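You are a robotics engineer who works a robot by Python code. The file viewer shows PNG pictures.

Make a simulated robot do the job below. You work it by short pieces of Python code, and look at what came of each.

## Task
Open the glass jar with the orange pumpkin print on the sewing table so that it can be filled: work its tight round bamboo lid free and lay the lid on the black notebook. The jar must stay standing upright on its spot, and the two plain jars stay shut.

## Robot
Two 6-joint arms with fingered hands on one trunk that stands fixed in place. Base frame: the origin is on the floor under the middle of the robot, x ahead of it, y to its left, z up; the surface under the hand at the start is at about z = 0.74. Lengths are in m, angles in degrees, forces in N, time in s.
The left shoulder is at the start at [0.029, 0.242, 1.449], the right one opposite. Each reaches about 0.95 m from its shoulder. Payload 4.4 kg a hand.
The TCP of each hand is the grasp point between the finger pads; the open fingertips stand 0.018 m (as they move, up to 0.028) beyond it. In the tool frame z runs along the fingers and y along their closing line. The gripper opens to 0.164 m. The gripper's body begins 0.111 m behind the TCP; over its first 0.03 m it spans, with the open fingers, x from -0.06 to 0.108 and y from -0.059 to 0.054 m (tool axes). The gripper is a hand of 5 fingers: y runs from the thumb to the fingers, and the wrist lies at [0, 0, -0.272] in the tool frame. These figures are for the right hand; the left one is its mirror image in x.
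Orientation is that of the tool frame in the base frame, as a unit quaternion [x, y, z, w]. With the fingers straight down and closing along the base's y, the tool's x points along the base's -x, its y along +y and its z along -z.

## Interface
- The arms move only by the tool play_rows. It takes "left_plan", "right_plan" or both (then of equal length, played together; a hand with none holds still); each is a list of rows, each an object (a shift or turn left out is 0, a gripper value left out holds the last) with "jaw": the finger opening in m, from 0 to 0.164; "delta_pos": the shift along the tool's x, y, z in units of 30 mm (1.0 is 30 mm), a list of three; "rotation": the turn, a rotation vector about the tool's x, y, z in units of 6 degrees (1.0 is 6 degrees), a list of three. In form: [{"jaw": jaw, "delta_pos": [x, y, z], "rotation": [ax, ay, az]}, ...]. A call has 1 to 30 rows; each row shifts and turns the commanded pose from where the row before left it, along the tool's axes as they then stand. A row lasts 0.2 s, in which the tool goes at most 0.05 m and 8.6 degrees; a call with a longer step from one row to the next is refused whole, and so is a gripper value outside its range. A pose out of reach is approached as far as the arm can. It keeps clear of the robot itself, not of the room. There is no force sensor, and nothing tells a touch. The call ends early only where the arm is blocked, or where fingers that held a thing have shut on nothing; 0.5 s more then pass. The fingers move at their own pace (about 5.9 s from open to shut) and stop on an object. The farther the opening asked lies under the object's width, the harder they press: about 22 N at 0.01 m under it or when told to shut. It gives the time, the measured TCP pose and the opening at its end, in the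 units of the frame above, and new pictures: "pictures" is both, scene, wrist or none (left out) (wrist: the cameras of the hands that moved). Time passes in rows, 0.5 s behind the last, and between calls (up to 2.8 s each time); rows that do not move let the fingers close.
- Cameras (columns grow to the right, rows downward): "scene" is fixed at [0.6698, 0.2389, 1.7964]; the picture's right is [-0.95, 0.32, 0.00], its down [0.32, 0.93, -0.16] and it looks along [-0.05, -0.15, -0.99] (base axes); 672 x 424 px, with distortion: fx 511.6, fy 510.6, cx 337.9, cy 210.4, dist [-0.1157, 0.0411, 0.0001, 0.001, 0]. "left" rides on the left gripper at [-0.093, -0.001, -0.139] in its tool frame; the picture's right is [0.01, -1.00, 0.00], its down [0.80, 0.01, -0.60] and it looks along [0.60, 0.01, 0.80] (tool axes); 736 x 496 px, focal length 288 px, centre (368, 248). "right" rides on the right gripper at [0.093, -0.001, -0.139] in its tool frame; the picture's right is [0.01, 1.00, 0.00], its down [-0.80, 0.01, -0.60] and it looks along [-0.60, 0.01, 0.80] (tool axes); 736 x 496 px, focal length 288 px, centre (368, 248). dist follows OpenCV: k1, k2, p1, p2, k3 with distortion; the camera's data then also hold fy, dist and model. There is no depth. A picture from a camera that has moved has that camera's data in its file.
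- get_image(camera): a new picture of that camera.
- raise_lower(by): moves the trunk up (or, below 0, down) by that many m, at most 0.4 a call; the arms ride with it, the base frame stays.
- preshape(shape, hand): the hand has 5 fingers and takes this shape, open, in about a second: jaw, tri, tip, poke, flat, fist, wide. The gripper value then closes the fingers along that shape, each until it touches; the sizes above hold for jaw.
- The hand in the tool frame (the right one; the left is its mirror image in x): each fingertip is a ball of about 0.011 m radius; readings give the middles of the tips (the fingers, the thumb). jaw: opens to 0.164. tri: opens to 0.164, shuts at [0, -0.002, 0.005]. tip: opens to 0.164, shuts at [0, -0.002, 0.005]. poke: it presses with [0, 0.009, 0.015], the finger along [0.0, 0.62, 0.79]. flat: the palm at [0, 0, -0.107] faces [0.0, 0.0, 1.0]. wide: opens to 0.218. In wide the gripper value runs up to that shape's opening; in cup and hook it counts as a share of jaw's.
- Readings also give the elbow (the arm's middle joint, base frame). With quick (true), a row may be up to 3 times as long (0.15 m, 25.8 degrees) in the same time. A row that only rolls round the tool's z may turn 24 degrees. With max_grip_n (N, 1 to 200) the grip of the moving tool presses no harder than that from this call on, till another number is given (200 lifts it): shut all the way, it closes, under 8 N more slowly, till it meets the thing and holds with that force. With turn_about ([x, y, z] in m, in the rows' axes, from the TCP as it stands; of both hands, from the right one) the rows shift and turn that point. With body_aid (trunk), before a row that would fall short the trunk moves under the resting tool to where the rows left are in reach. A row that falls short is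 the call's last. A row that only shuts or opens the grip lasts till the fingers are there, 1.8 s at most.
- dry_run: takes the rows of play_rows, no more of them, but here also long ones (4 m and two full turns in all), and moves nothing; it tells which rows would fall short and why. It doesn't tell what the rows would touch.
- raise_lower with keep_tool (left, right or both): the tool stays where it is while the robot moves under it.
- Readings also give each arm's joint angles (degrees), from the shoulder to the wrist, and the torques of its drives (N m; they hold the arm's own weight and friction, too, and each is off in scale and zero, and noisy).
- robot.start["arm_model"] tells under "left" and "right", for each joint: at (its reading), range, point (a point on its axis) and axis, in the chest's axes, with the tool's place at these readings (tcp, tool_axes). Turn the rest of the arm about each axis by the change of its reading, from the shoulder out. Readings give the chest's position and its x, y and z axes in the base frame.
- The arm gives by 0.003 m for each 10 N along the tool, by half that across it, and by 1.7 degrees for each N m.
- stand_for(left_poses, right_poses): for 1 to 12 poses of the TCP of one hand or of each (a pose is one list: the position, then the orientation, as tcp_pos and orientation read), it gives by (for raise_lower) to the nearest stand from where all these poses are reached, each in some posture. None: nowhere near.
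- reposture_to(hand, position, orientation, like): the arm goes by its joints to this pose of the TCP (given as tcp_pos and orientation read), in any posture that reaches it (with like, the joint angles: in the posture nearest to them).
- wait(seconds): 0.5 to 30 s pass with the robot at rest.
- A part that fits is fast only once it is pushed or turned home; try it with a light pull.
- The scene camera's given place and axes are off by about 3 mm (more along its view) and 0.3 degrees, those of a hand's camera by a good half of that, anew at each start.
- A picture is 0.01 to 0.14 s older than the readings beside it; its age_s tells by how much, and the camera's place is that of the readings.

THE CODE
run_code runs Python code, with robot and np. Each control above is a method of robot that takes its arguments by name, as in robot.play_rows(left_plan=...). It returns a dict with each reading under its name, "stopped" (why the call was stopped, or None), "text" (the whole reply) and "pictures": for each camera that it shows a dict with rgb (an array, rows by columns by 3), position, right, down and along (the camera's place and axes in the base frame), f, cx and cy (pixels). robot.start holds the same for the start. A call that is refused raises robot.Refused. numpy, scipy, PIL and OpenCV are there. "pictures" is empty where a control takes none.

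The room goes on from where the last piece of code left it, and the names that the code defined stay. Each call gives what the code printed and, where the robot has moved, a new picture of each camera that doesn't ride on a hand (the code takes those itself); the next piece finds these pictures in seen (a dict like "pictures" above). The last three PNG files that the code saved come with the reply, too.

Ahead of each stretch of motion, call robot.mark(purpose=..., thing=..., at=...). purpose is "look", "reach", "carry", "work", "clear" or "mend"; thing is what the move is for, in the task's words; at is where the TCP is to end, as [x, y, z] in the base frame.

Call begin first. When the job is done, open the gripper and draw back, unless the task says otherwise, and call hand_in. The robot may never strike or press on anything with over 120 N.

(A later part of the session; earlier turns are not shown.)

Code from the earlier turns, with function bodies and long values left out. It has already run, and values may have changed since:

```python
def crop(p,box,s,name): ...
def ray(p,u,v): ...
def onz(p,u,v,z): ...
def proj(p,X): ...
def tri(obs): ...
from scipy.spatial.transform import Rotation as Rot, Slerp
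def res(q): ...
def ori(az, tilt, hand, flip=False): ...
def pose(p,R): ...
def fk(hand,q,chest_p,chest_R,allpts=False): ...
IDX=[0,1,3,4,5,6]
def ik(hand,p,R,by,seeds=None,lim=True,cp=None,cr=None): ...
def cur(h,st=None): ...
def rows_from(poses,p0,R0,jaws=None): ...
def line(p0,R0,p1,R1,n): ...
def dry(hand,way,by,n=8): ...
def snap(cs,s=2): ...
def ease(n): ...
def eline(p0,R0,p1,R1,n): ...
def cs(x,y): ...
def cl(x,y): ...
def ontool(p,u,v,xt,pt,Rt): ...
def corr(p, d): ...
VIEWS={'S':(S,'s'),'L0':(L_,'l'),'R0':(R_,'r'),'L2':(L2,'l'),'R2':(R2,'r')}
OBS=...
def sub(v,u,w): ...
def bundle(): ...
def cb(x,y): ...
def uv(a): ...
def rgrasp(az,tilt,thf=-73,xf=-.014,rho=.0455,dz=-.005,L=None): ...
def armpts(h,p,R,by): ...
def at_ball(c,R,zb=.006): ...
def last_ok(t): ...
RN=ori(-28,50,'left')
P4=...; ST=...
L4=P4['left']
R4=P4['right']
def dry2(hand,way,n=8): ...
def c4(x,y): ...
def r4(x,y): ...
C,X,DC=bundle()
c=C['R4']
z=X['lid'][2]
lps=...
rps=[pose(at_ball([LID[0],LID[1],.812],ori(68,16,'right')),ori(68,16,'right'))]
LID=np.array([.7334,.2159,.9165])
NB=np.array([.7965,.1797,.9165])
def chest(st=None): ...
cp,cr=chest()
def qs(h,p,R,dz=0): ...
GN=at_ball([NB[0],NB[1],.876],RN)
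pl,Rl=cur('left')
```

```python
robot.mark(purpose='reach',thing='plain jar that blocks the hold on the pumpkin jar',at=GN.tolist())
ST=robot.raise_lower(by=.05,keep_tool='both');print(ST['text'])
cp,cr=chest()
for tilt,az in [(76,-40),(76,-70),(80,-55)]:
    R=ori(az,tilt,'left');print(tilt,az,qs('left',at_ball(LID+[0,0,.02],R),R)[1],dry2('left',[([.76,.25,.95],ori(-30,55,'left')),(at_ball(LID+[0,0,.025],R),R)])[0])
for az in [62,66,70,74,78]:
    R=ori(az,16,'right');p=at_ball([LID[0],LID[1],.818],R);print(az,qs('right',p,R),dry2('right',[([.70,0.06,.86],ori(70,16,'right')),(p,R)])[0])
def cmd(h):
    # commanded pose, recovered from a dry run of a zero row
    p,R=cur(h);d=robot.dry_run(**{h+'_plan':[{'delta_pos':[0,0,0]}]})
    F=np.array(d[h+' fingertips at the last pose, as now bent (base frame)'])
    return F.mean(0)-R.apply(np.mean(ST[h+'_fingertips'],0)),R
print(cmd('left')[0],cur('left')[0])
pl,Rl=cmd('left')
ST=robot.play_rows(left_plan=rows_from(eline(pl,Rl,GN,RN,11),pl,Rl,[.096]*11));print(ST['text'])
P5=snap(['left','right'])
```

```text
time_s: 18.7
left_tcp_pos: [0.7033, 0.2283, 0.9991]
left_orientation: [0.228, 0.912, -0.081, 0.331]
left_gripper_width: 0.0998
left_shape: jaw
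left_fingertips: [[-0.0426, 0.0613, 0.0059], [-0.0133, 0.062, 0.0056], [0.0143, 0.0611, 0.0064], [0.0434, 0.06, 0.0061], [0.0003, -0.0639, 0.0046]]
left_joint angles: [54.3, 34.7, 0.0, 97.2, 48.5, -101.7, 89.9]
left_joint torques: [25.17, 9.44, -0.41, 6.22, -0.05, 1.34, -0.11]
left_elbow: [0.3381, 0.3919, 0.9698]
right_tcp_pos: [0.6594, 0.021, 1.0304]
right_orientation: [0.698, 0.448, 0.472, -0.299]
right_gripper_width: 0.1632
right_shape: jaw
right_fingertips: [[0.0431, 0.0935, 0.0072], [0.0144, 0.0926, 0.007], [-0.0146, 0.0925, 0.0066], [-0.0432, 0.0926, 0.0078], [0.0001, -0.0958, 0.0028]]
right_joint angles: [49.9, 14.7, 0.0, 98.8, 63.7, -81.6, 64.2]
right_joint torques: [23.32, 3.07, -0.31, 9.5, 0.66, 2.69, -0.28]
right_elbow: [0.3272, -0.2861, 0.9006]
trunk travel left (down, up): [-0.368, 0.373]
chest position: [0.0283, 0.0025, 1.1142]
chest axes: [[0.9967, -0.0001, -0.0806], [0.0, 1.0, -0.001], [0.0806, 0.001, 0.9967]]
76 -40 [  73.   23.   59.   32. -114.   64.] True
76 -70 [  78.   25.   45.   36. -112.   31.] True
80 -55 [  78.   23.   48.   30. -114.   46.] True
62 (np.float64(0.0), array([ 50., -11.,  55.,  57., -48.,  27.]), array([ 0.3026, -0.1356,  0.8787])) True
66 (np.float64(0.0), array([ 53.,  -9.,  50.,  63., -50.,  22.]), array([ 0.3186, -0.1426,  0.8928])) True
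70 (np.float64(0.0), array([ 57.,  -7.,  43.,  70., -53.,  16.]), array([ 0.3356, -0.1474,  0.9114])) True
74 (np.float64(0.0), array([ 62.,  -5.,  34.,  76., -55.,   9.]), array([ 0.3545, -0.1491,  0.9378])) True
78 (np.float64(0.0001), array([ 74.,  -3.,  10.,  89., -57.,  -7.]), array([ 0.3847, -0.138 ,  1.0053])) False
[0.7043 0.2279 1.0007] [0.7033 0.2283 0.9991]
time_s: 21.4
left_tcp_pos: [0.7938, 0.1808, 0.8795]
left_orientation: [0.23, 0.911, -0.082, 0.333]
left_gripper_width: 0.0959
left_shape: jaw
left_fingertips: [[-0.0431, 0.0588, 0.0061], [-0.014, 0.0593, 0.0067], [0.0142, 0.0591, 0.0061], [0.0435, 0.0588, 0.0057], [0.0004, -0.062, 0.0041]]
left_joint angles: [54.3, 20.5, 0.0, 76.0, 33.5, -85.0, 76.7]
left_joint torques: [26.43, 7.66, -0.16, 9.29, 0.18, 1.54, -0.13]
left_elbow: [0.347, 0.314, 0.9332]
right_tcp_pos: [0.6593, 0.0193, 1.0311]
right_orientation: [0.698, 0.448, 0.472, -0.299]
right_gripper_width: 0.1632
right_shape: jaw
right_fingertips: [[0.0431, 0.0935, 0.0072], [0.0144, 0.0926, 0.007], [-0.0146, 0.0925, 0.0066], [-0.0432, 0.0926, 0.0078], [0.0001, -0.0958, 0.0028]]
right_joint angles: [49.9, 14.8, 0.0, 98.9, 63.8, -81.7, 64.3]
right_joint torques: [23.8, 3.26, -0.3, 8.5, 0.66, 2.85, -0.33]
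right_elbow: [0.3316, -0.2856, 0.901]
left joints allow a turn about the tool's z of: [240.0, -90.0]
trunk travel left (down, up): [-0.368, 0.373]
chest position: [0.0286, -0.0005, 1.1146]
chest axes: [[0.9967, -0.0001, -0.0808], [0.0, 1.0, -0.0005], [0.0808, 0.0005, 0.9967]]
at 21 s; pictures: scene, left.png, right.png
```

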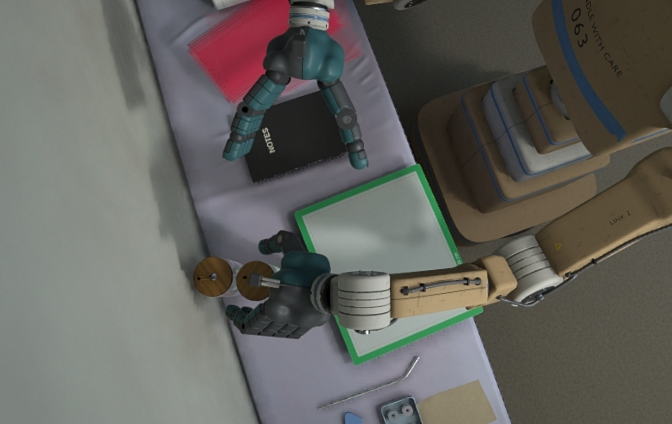

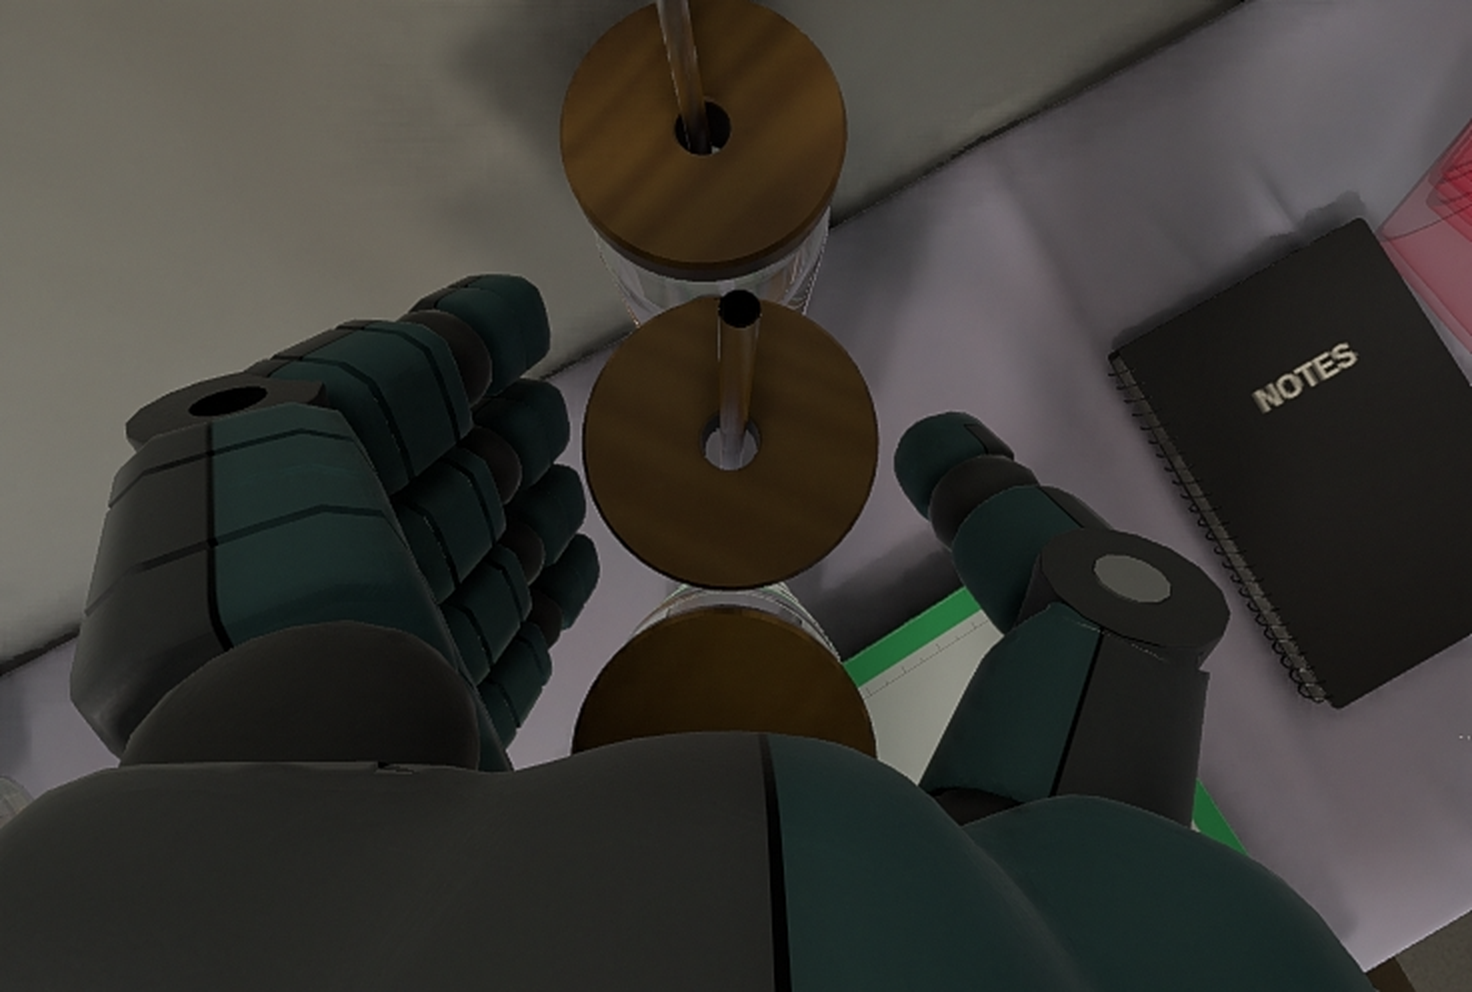

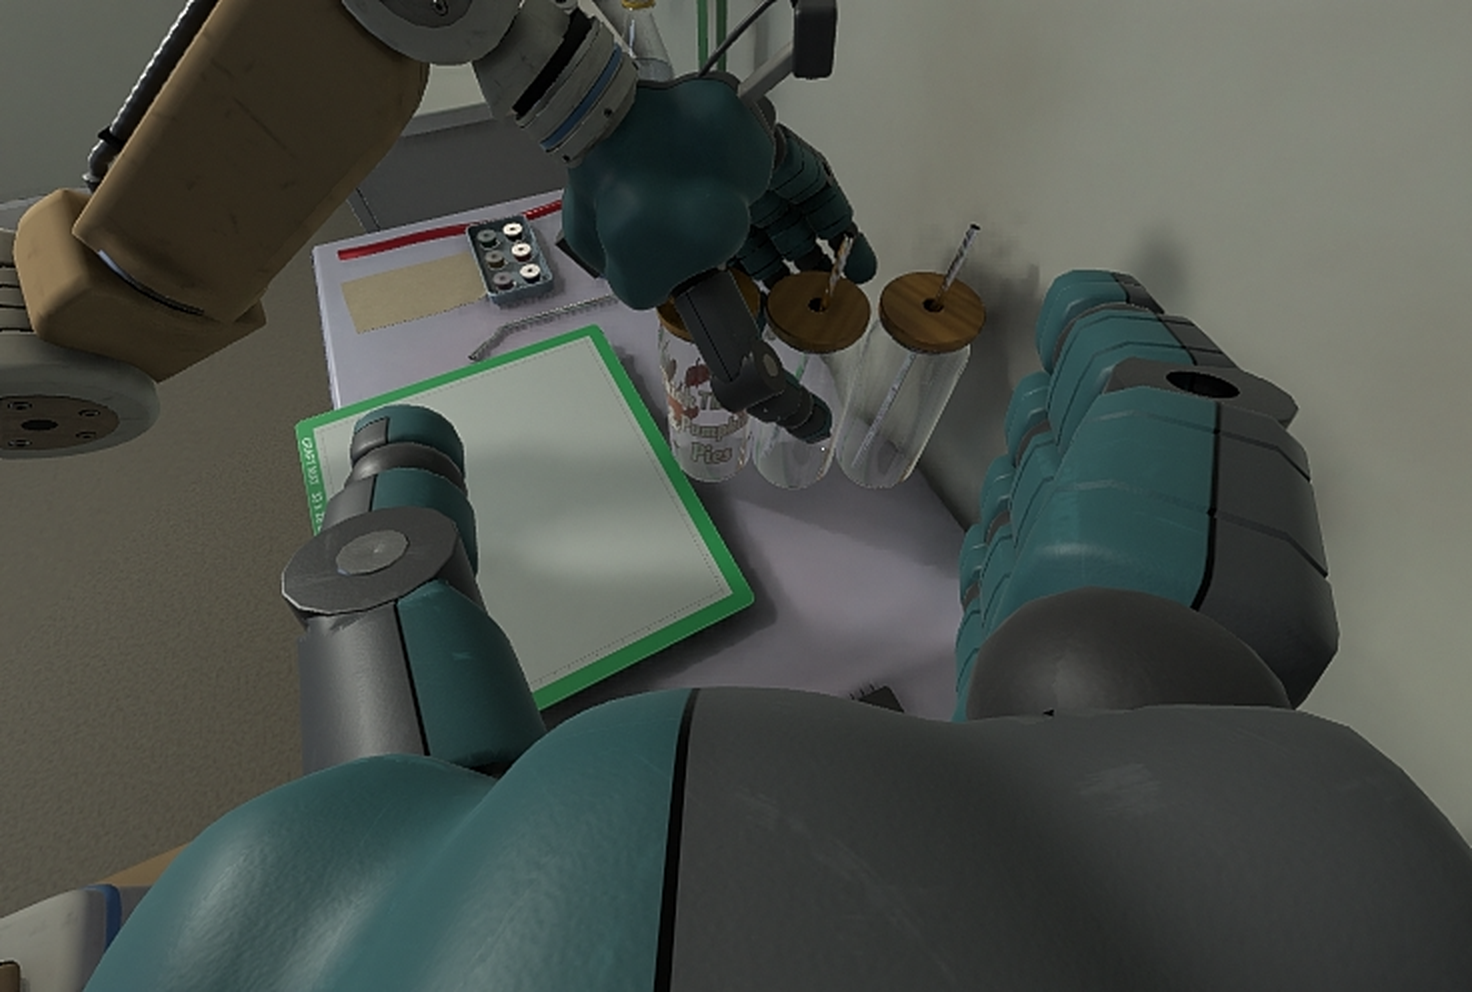

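```python
L5=P5['left'];c=corr(L5,DC[1])
print(onz(c,365,220.5,.9165),onz(c,351,63.5,.9165),'dia',np.linalg.norm(onz(c,291.2,221,.9155)-onz(c,439.2,221,.9155)))
robot.mark(purpose='reach',thing='plain jar that blocks the hold on the pumpkin jar',at=GN.tolist())
ST=robot.play_rows(left_plan=[{'jaw':.061,'delta_pos':[0,.001/.03,0]}]+[{'jaw':.061}]*6,max_grip_n=12);print(ST['text'])
P6=snap(['left','right'])
```

```text
[0.7958 0.1804 0.9165] [0.8647 0.1501 0.9165] dia 0.06836729636523421
time_s: 23.2
left_tcp_pos: [0.7952, 0.1835, 0.8812]
left_orientation: [0.229, 0.911, -0.081, 0.333]
left_gripper_width: 0.0639
left_shape: jaw
left_fingertips: [[-0.0424, 0.043, 0.0069], [-0.0136, 0.0427, 0.0059], [0.0132, 0.0437, 0.0073], [0.0436, 0.043, 0.0076], [0.0003, -0.0465, 0.0028]]
left_joint angles: [54.4, 20.6, 0.0, 75.9, 33.5, -85.0, 76.6]
left_joint torques: [27.19, 6.43, -0.33, 9.17, 0.23, 1.46, -0.08]
left_elbow: [0.3494, 0.3135, 0.9338]
right_tcp_pos: [0.6594, 0.0194, 1.0311]
right_orientation: [0.698, 0.448, 0.472, -0.299]
right_gripper_width: 0.1632
right_shape: jaw
right_fingertips: [[0.0431, 0.0935, 0.0072], [0.0144, 0.0926, 0.007], [-0.0146, 0.0925, 0.0066], [-0.0432, 0.0926, 0.0078], [0.0001, -0.0958, 0.0028]]
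right_joint angles: [49.9, 14.8, 0.0, 98.9, 63.8, -81.7, 64.3]
right_joint torques: [23.53, 2.8, -0.59, 9.19, 0.63, 2.8, -0.33]
right_elbow: [0.3308, -0.2842, 0.902]
left joints allow a turn about the tool's z of: [240.0, -90.0]
trunk travel left (down, up): [-0.368, 0.373]
chest position: [0.0287, -0.0005, 1.1146]
chest axes: [[0.9967, 0.0, -0.0808], [0.0, 1.0, -0.0006], [0.0808, 0.0006, 0.9967]]
at 23 s; pictures: scene, left.png, right.png
```

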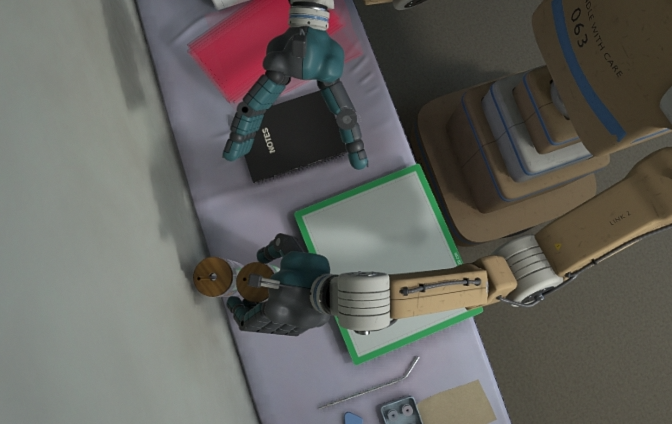

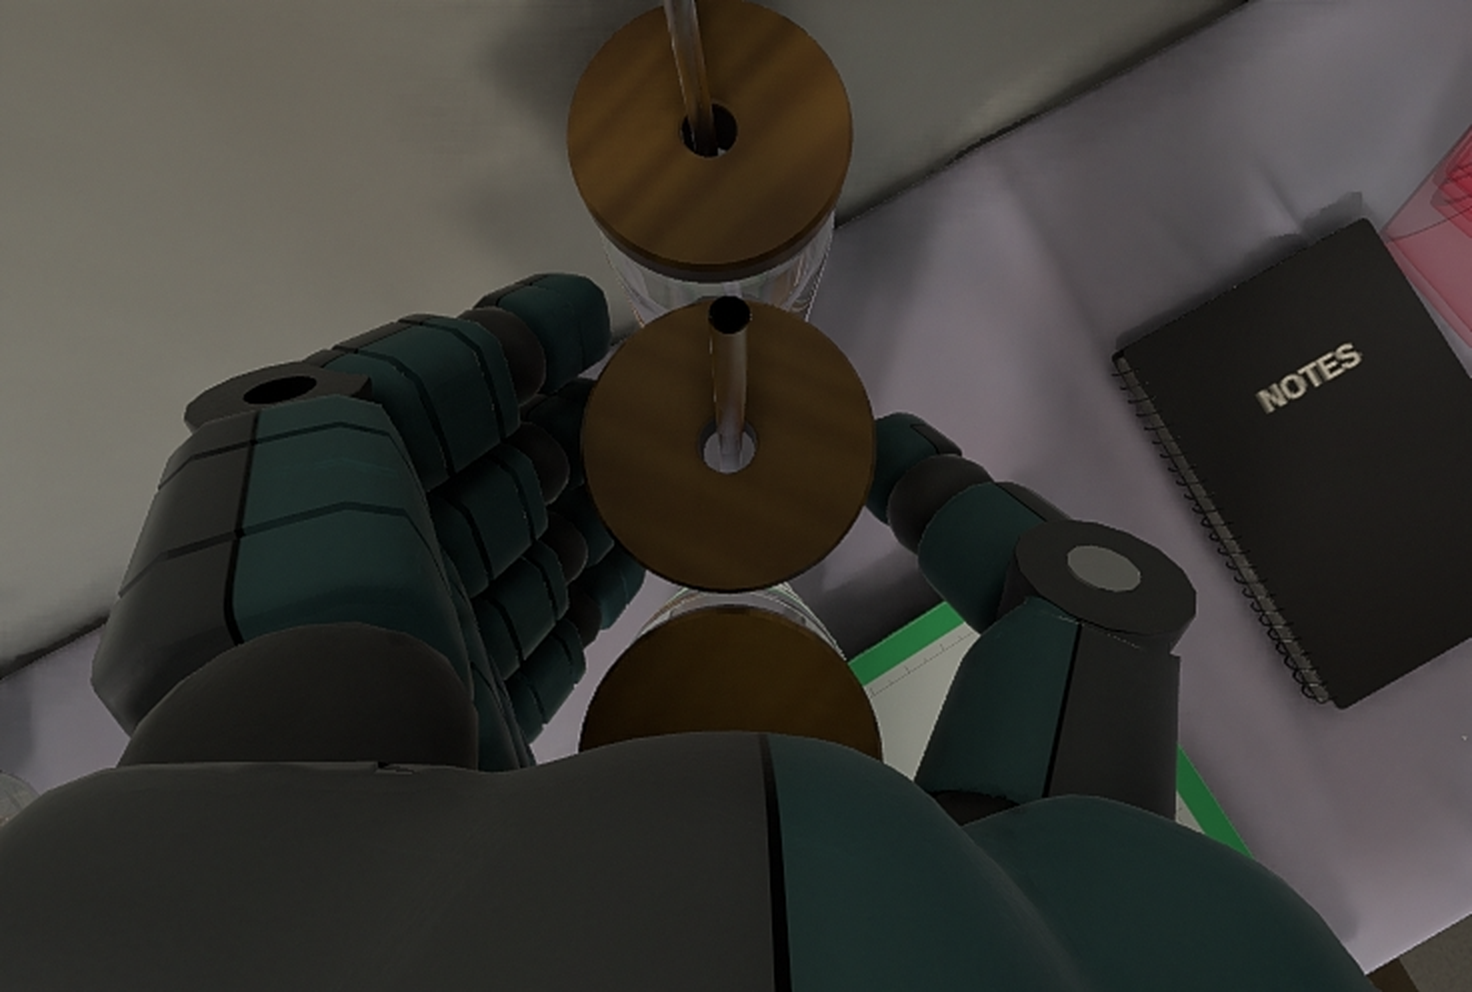

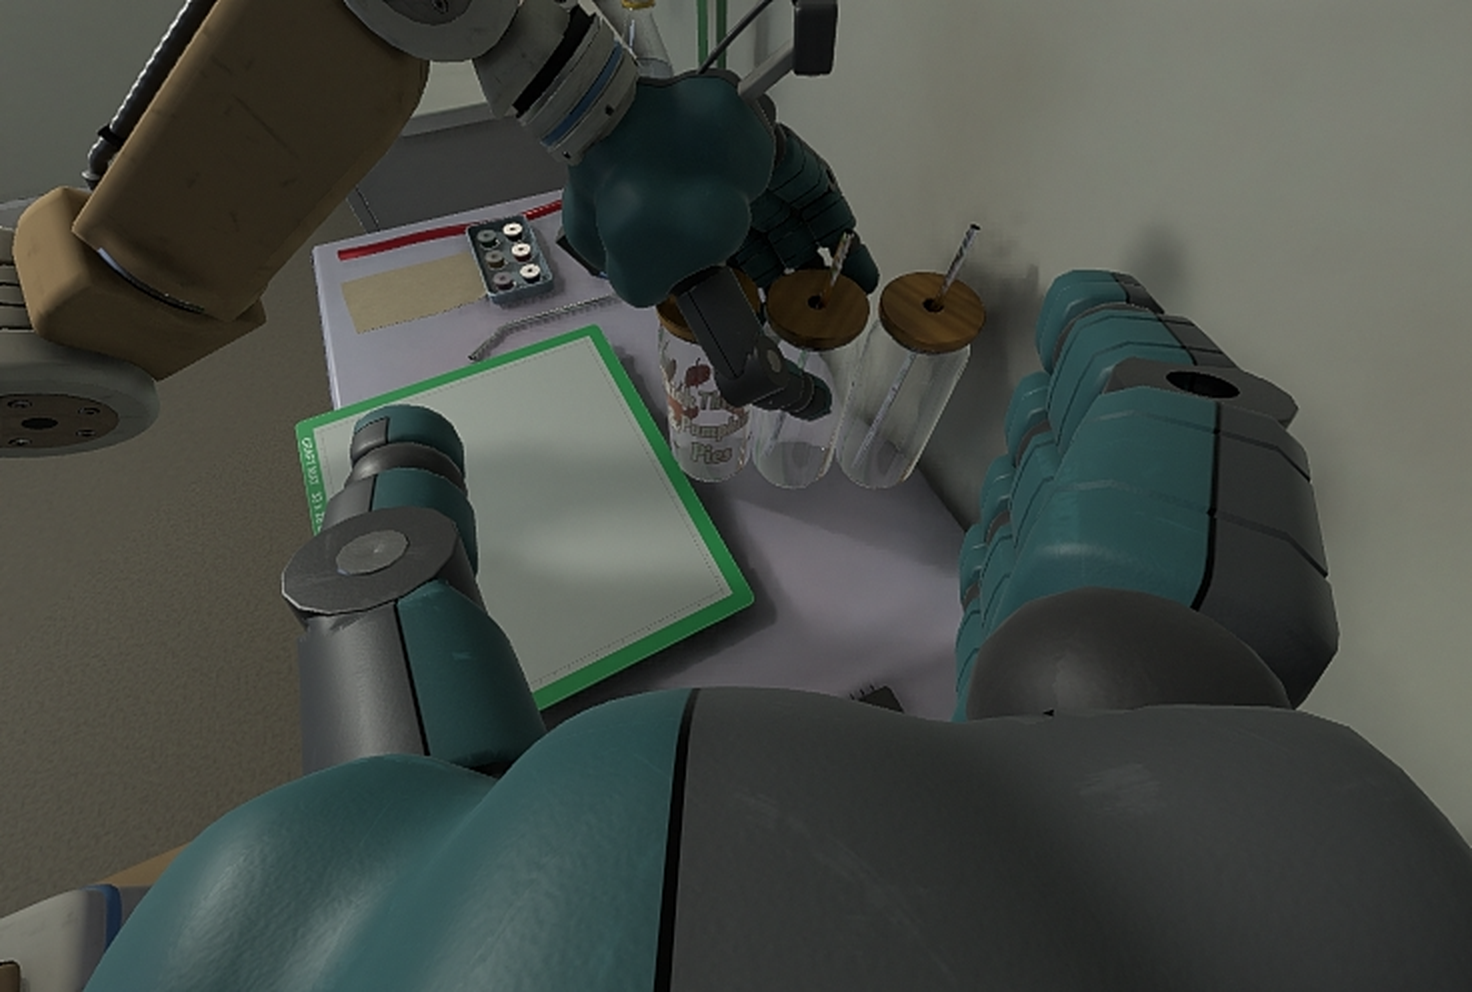

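```python
from scipy.ndimage import gaussian_filter1d
def path(way,n,smooth=.008):
    # way: list of (p,R); rounded corners, eased speed
    Ps=np.array([w[0] for w in way],float);Rs=Rot.concatenate([w[1] for w in way])
    d=[max(np.linalg.norm(Ps[i+1]-Ps[i]),.2*(Rs[i].inv()*Rs[i+1]).magnitude(),1e-6) for i in range(len(way)-1)]
    s=np.r_[0,np.cumsum(d)];N=600;u=np.linspace(0,s[-1],N)
    Q=np.stack([np.interp(u,s,Ps[:,k]) for k in range(3)],1)
    E=np.r_[2*Q[0]-Q[:0:-1],Q,2*Q[-1]-Q[-2::-1]]
    Q=gaussian_filter1d(E,smooth/s[-1]*N,axis=0)[N-1:2*N-1]
    sl=Slerp(s,Rs)
    return [(np.array([np.interp(t*s[-1],u,Q[:,k]) for k in range(3)]),sl(min(t,1)*s[-1])) for t in ease(n)]
pl,_=cmd('left');Rl=RN;PICK=pl.copy();print(PICK)
PARK=PICK+[-.001,.165,0]
way=[(pl,Rl),(pl+.006*uv(55)+[0,0,.048],Rl),(pl+.045*uv(62)+[0,0,.05],Rl),(pl+[.012,.11,.05],Rl),(PARK+[0,0,.035],Rl),(PARK+[0,0,.012],Rl)]
ps=path(way,20)
robot.mark(purpose='carry',thing='plain jar that blocks the hold on the pumpkin jar',at=PARK.tolist())
lp=rows_from(ps,pl,Rl,[.056]*20)
d=robot.dry_run(left_plan=lp);print(d['text'])
if d['text'].startswith('every'):
    ST=robot.play_rows(left_plan=lp,max_grip_n=15);print(ST['text'])
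    CL=ps[-1]
    P7=snap(['left','right'])
```

```text
[0.7944 0.1831 0.8805]
every row is in reach
left fingertips at the last pose, as now bent (base frame): [[0.847, 0.369, 0.915], [0.827, 0.379, 0.896], [0.808, 0.389, 0.878], [0.789, 0.4, 0.86], [0.773, 0.306, 0.89]]
time_s: 27.5
left_tcp_pos: [0.794, 0.349, 0.8918]
left_orientation: [0.23, 0.911, -0.084, 0.332]
left_gripper_width: 0.0618
left_shape: jaw
left_fingertips: [[-0.0432, 0.0425, 0.006], [-0.0147, 0.0425, 0.0063], [0.0137, 0.0418, 0.0052], [0.0433, 0.0413, 0.0069], [0.0006, -0.0456, 0.0032]]
left_joint angles: [53.4, 38.8, 0.0, 66.3, 52.4, -81.3, 65.3]
left_joint torques: [27.08, 13.2, -0.62, 9.52, 0.77, 1.89, -0.19]
left_elbow: [0.3292, 0.4151, 0.9748]
right_tcp_pos: [0.6595, 0.0198, 1.031]
right_orientation: [0.698, 0.448, 0.472, -0.299]
right_gripper_width: 0.1632
right_shape: jaw
right_fingertips: [[0.0431, 0.0935, 0.0072], [0.0144, 0.0926, 0.007], [-0.0146, 0.0925, 0.0066], [-0.0432, 0.0926, 0.0078], [0.0001, -0.0958, 0.0028]]
right_joint angles: [49.8, 15.0, 0.0, 99.0, 63.9, -81.7, 64.3]
right_joint torques: [23.24, 3.04, -0.37, 9.47, 0.66, 2.81, -0.33]
right_elbow: [0.3315, -0.2878, 0.903]
left joints allow a turn about the tool's z of: [230.0, -100.0]
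trunk travel left (down, up): [-0.368, 0.373]
chest position: [0.0283, 0.0016, 1.115]
chest axes: [[0.9967, -0.0001, -0.0811], [0.0, 1.0, -0.0017], [0.0811, 0.0017, 0.9967]]
at 28 s; pictures: scene, left.png, right.png
```

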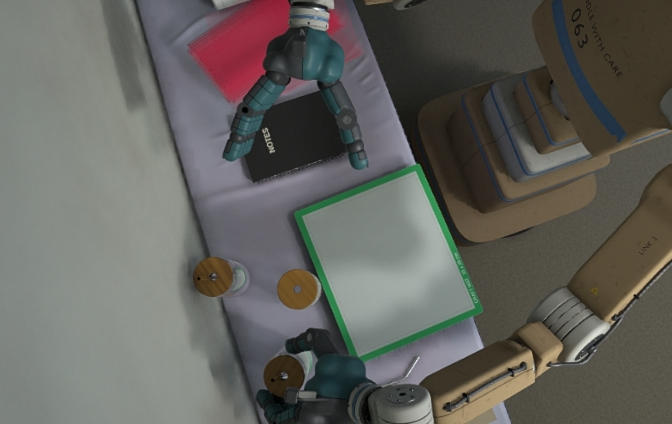

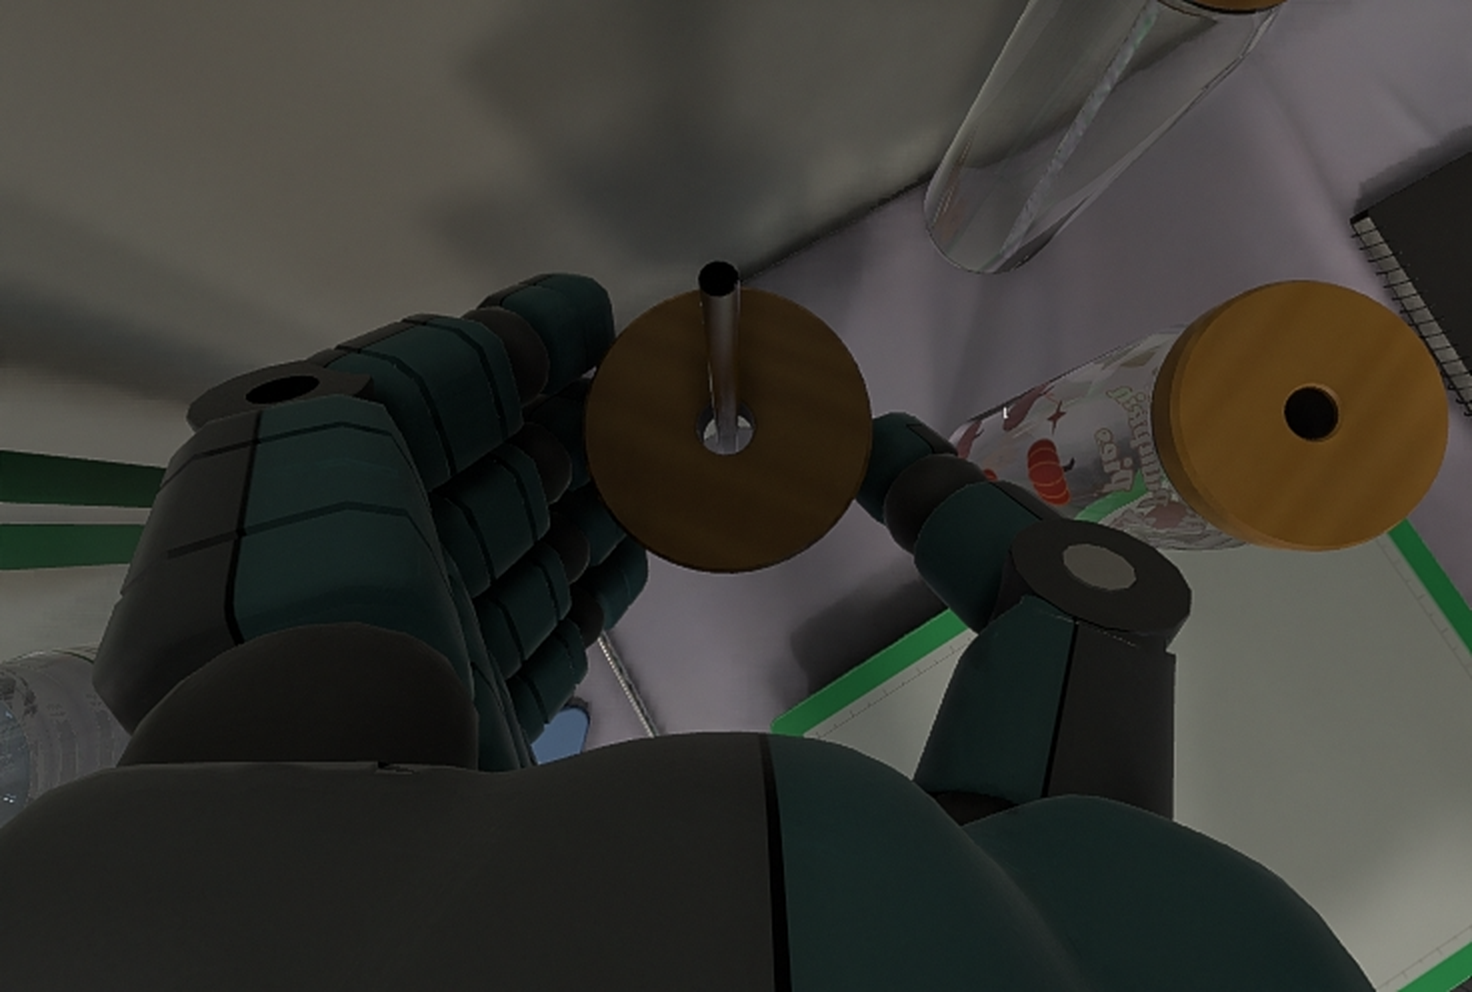

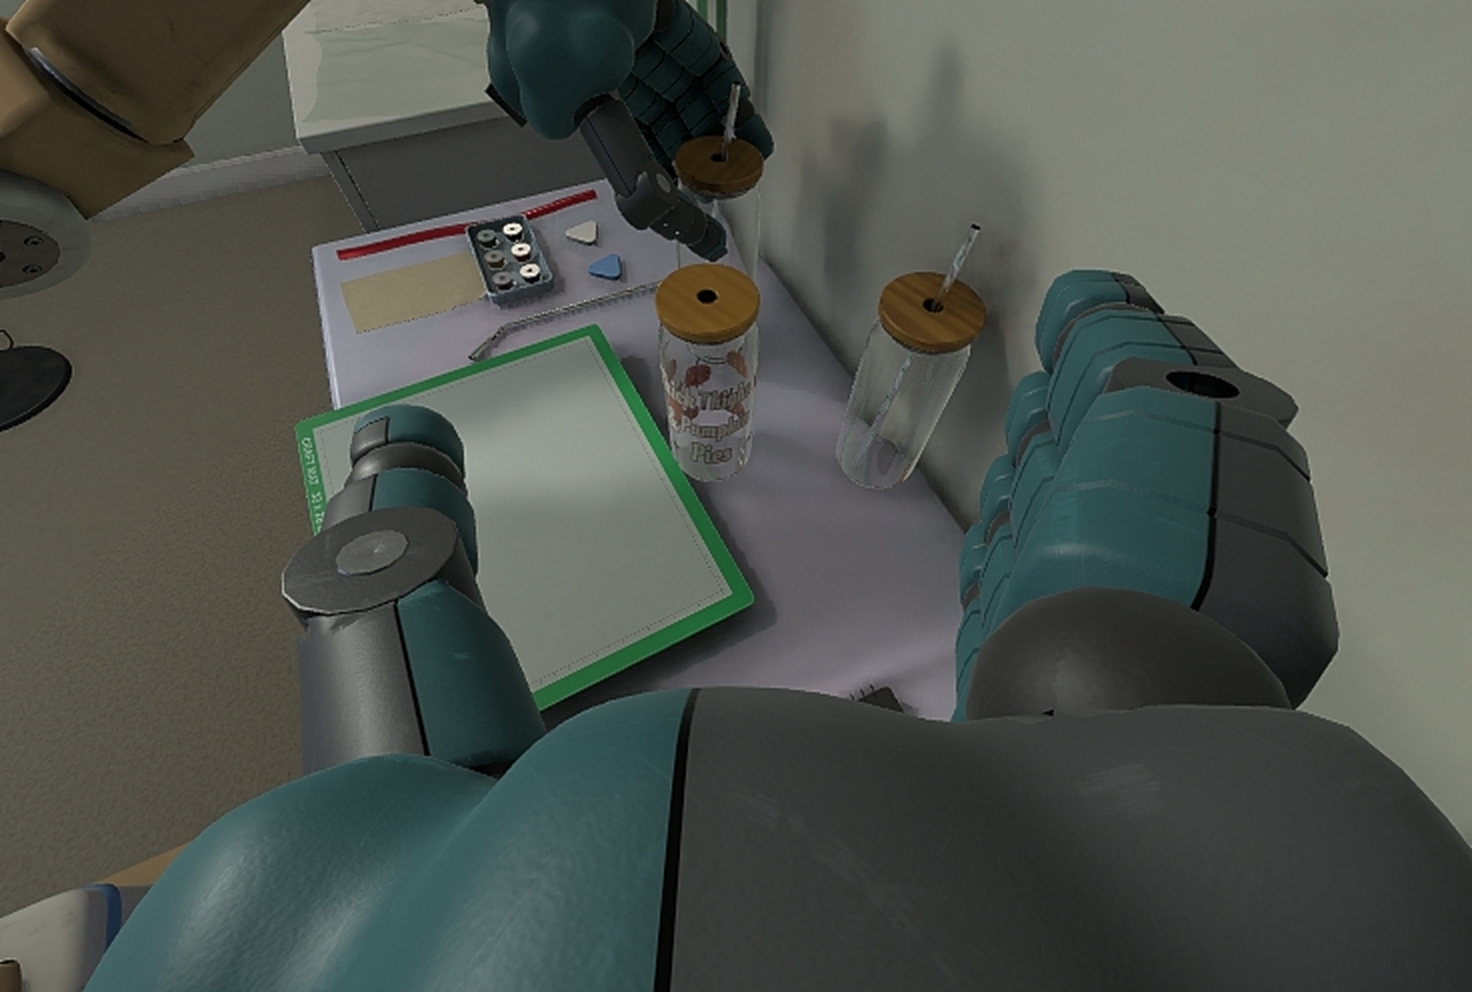

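```python
tgt=PARK+[0,0,.002]
ps=eline(*CL,tgt,RN,4)
ST=robot.play_rows(left_plan=rows_from(ps,*CL)+[{}]);CL=ps[-1]
robot.mark(purpose='clear',thing='plain jar that blocks the hold on the pumpkin jar',at=tgt.tolist())
ST=robot.play_rows(left_plan=[{'jaw':.094}]);print(ST['text'])
P8=snap(['left','right'])
```

```text
time_s: 30.0
left_tcp_pos: [0.7933, 0.3479, 0.8819]
left_orientation: [0.229, 0.911, -0.082, 0.333]
left_gripper_width: 0.0954
left_shape: jaw
left_fingertips: [[-0.0425, 0.0585, 0.0073], [-0.0146, 0.058, 0.0072], [0.014, 0.0581, 0.0073], [0.043, 0.0588, 0.0065], [-0.0003, -0.0622, 0.0029]]
left_joint angles: [52.7, 38.3, 0.0, 65.9, 52.1, -80.3, 64.7]
left_joint torques: [25.62, 12.33, -0.2, 8.25, 0.48, 1.47, -0.14]
left_elbow: [0.3288, 0.4159, 0.9713]
right_tcp_pos: [0.6592, 0.0196, 1.0308]
right_orientation: [0.698, 0.448, 0.472, -0.299]
right_gripper_width: 0.1632
right_shape: jaw
right_fingertips: [[0.0431, 0.0935, 0.0072], [0.0144, 0.0926, 0.007], [-0.0146, 0.0925, 0.0066], [-0.0432, 0.0926, 0.0078], [0.0001, -0.0958, 0.0028]]
right_joint angles: [49.9, 14.9, 0.0, 98.9, 63.9, -81.6, 64.3]
right_joint torques: [23.08, 3.83, -0.46, 9.17, 0.67, 2.8, -0.34]
right_elbow: [0.3315, -0.2878, 0.903]
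left joints allow a turn about the tool's z of: [230.0, -100.0]
trunk travel left (down, up): [-0.368, 0.373]
chest position: [0.0279, 0.0015, 1.115]
chest axes: [[0.9967, -0.0001, -0.0807], [0.0, 1.0, -0.0016], [0.0807, 0.0016, 0.9967]]
at 30 s; pictures: scene, left.png, right.png
```

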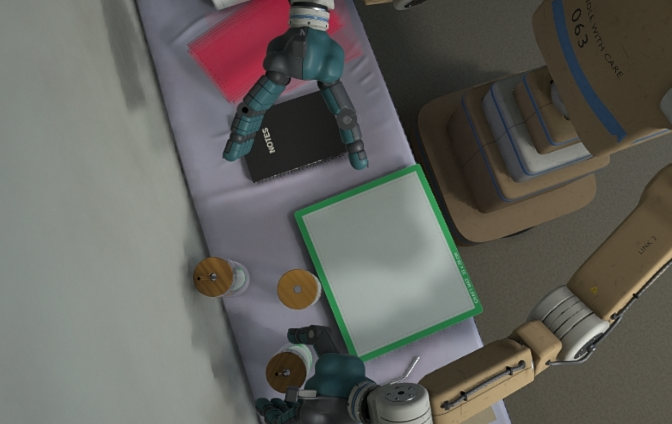

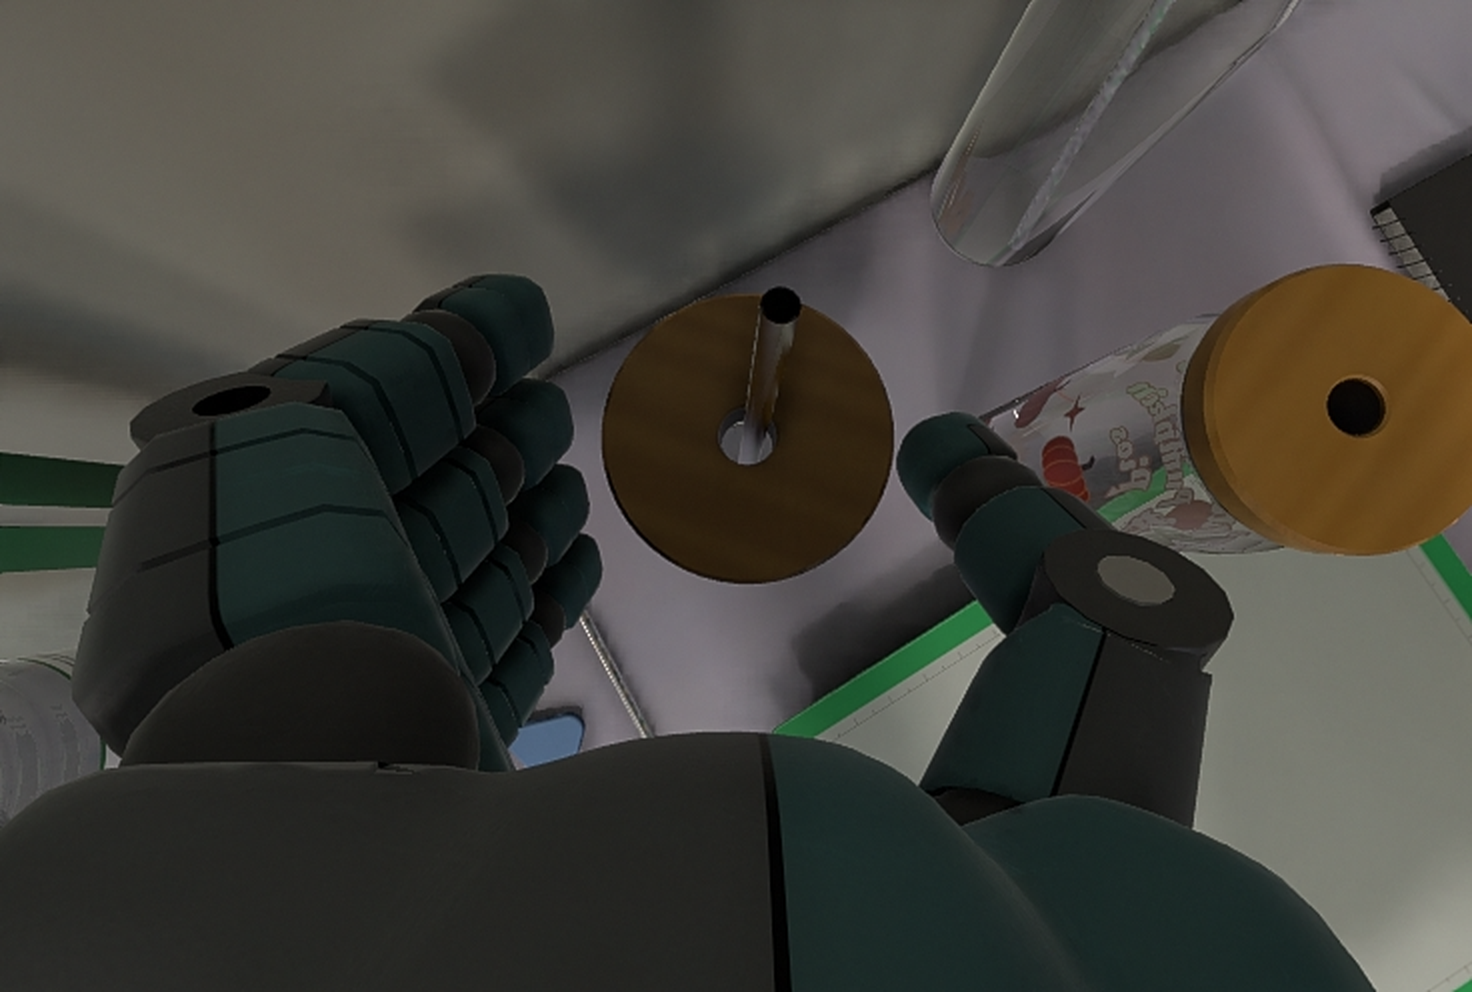

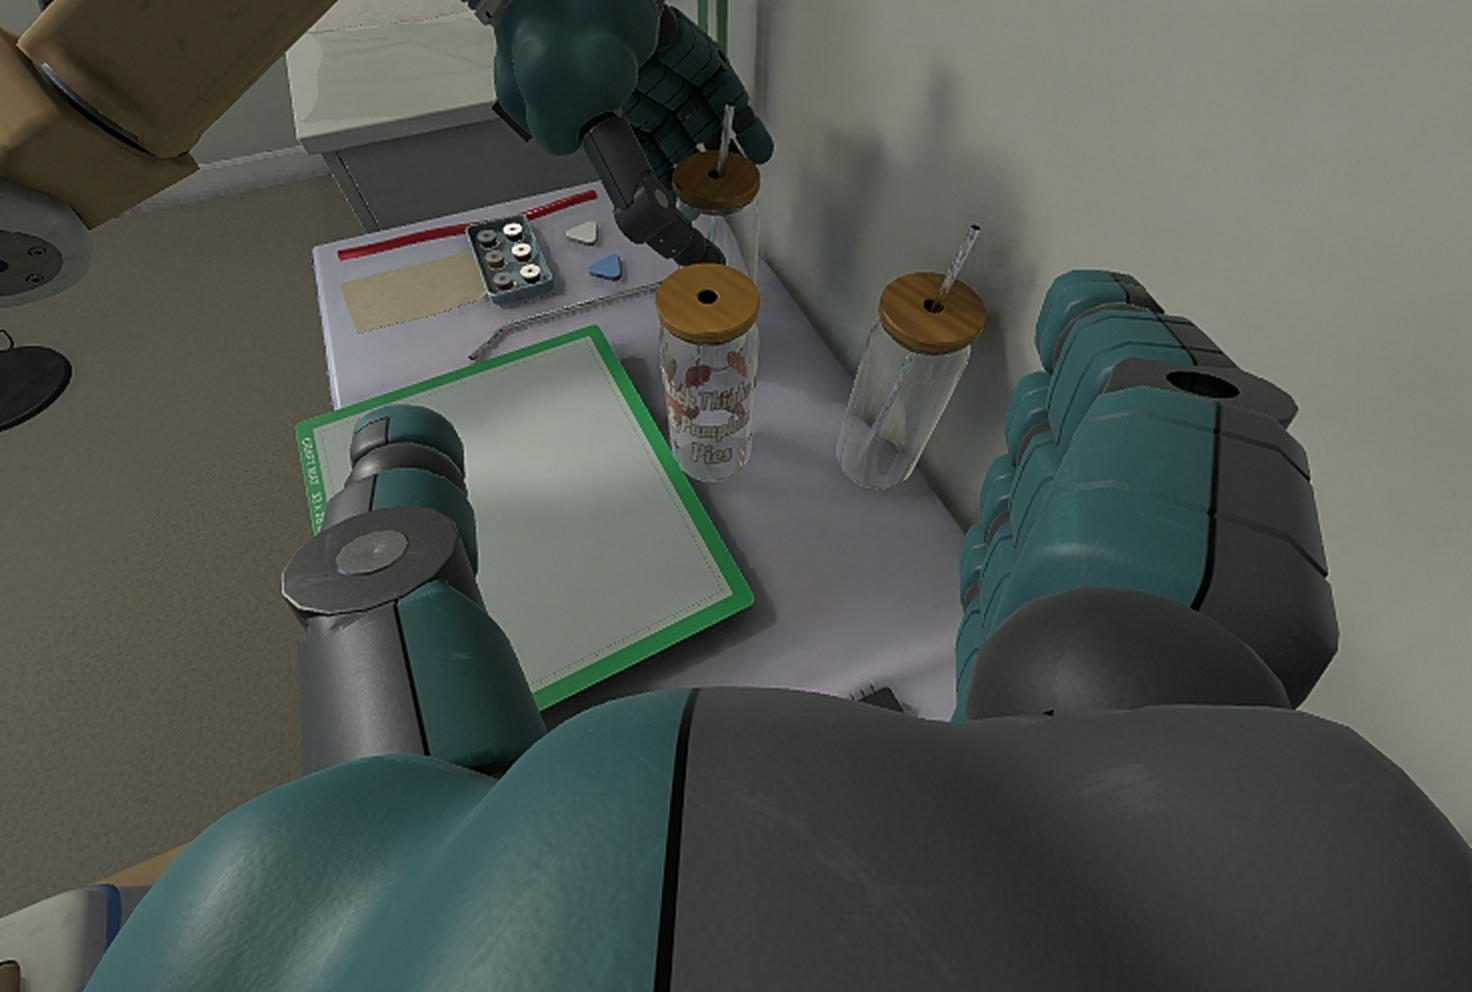

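```python
RH=ori(68,16,'right');GH=at_ball([LID[0],LID[1],.815],RH)
RL=ori(-55,77,'left')*Rot.from_euler('x',-2,degrees=True)
print('finger/thumb heights',RL.apply([[-.014,.043,.0066],[.014,.043,.0066],[0,-.046,.003],[.043,.043,.0066]])[:,2])
Rpre=ori(-55,73,'left');Ppre=at_ball(LID+[0,0,.035],Rpre)
n=22
wl=[CL,(CL[0]-RN.apply([0,.003,.14]),RN),(at_ball([.71,.275,.985],ori(-40,60,'left')),ori(-40,60,'left')),(Ppre,Rpre)]
pr,Rr=cmd('right');Rr=ori(65,22,'right')
wr=[(pr,Rr),(GH-.13*uv(68)+[0,0,.045],RH),(GH-.06*uv(68)+[0,0,.008],RH),(GH,RH)]
psl=path(wl,n,.012);psr=path(wr,n,.015)
lp=rows_from(psl,*CL,[.094]*12+[.088]*10);rp_=rows_from(psr,pr,Rr,[.098]*n)
d=robot.dry_run(left_plan=lp,right_plan=rp_);print(d['text'])
GL=at_ball(LID-[0,0,.0055],RL,.005)
d2=robot.dry_run(left_plan=lp+rows_from([(GL,RL),(GL+[0,0,.025],RL)],Ppre,Rpre),right_plan=rp_+[{'jaw':.06}]*2);print(d2['text'])
if d['text'].startswith('every') and d2['text'].startswith('every'):
    robot.mark(purpose='reach',thing='glass jar with the pumpkin print',at=GH.tolist())
    ST=robot.play_rows(left_plan=lp,right_plan=rp_);print(ST['text'])
    CL=psl[-1];CRr=psr[-1]
    P9=snap(['left','right'])
```

```text
finger/thumb heights [-0.0018 -0.0081 -0.0045 -0.0146]
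every row is in reach
left fingertips at the last pose, as now bent (base frame): [[0.806, 0.216, 0.963], [0.79, 0.239, 0.955], [0.775, 0.261, 0.947], [0.759, 0.284, 0.938], [0.682, 0.182, 0.954]]
right fingertips at the last pose, as now bent (base frame): [[0.827, 0.193, 0.857], [0.824, 0.185, 0.829], [0.821, 0.178, 0.802], [0.818, 0.171, 0.774], [0.646, 0.249, 0.816]]
every row is in reach
left fingertips at the last pose, as now bent (base frame): [[0.806, 0.216, 0.946], [0.79, 0.239, 0.939], [0.774, 0.261, 0.933], [0.758, 0.285, 0.926], [0.683, 0.181, 0.936]]
right fingertips at the last pose, as now bent (base frame): [[0.827, 0.193, 0.857], [0.824, 0.185, 0.829], [0.821, 0.178, 0.802], [0.818, 0.171, 0.774], [0.646, 0.249, 0.816]]
time_s: 35.0
left_tcp_pos: [0.7336, 0.22, 0.9561]
left_orientation: [0.458, 0.876, -0.067, 0.133]
left_gripper_width: 0.0873
left_shape: jaw
left_fingertips: [[-0.0436, 0.055, 0.0071], [-0.0145, 0.0552, 0.0055], [0.0148, 0.0542, 0.0066], [0.0432, 0.0551, 0.0075], [0.0001, -0.0575, 0.0037]]
left_joint angles: [73.4, 25.9, 0.0, 57.7, 38.7, -113.7, 50.0]
left_joint torques: [28.73, 8.74, -0.21, 7.91, 0.39, 0.62, -0.1]
left_elbow: [0.3991, 0.3089, 1.0507]
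right_tcp_pos: [0.7333, 0.2095, 0.8161]
right_orientation: [0.662, 0.447, 0.5, -0.335]
right_gripper_width: 0.0985
right_shape: jaw
right_fingertips: [[0.0435, 0.0601, 0.0072], [0.0143, 0.0605, 0.0062], [-0.0139, 0.0595, 0.007], [-0.0433, 0.0598, 0.007], [0.0002, -0.0628, 0.004]]
right_joint angles: [54.0, -7.6, 0.0, 47.8, 66.4, -51.4, 18.4]
right_joint torques: [26.32, -2.2, -0.36, 12.93, 1.61, 1.59, -0.37]
right_elbow: [0.3184, -0.147, 0.8999]
left joints allow a turn about the tool's z of: [220.0, -120.0]
right joints allow a turn about the tool's z of: [150.0, -190.0]
trunk travel left (down, up): [-0.368, 0.373]
chest position: [0.0286, 0.0019, 1.115]
chest axes: [[0.9967, -0.0002, -0.0814], [0.0, 1.0, -0.002], [0.0814, 0.002, 0.9967]]
at 35 s; pictures: scene, left.png, right.png
```

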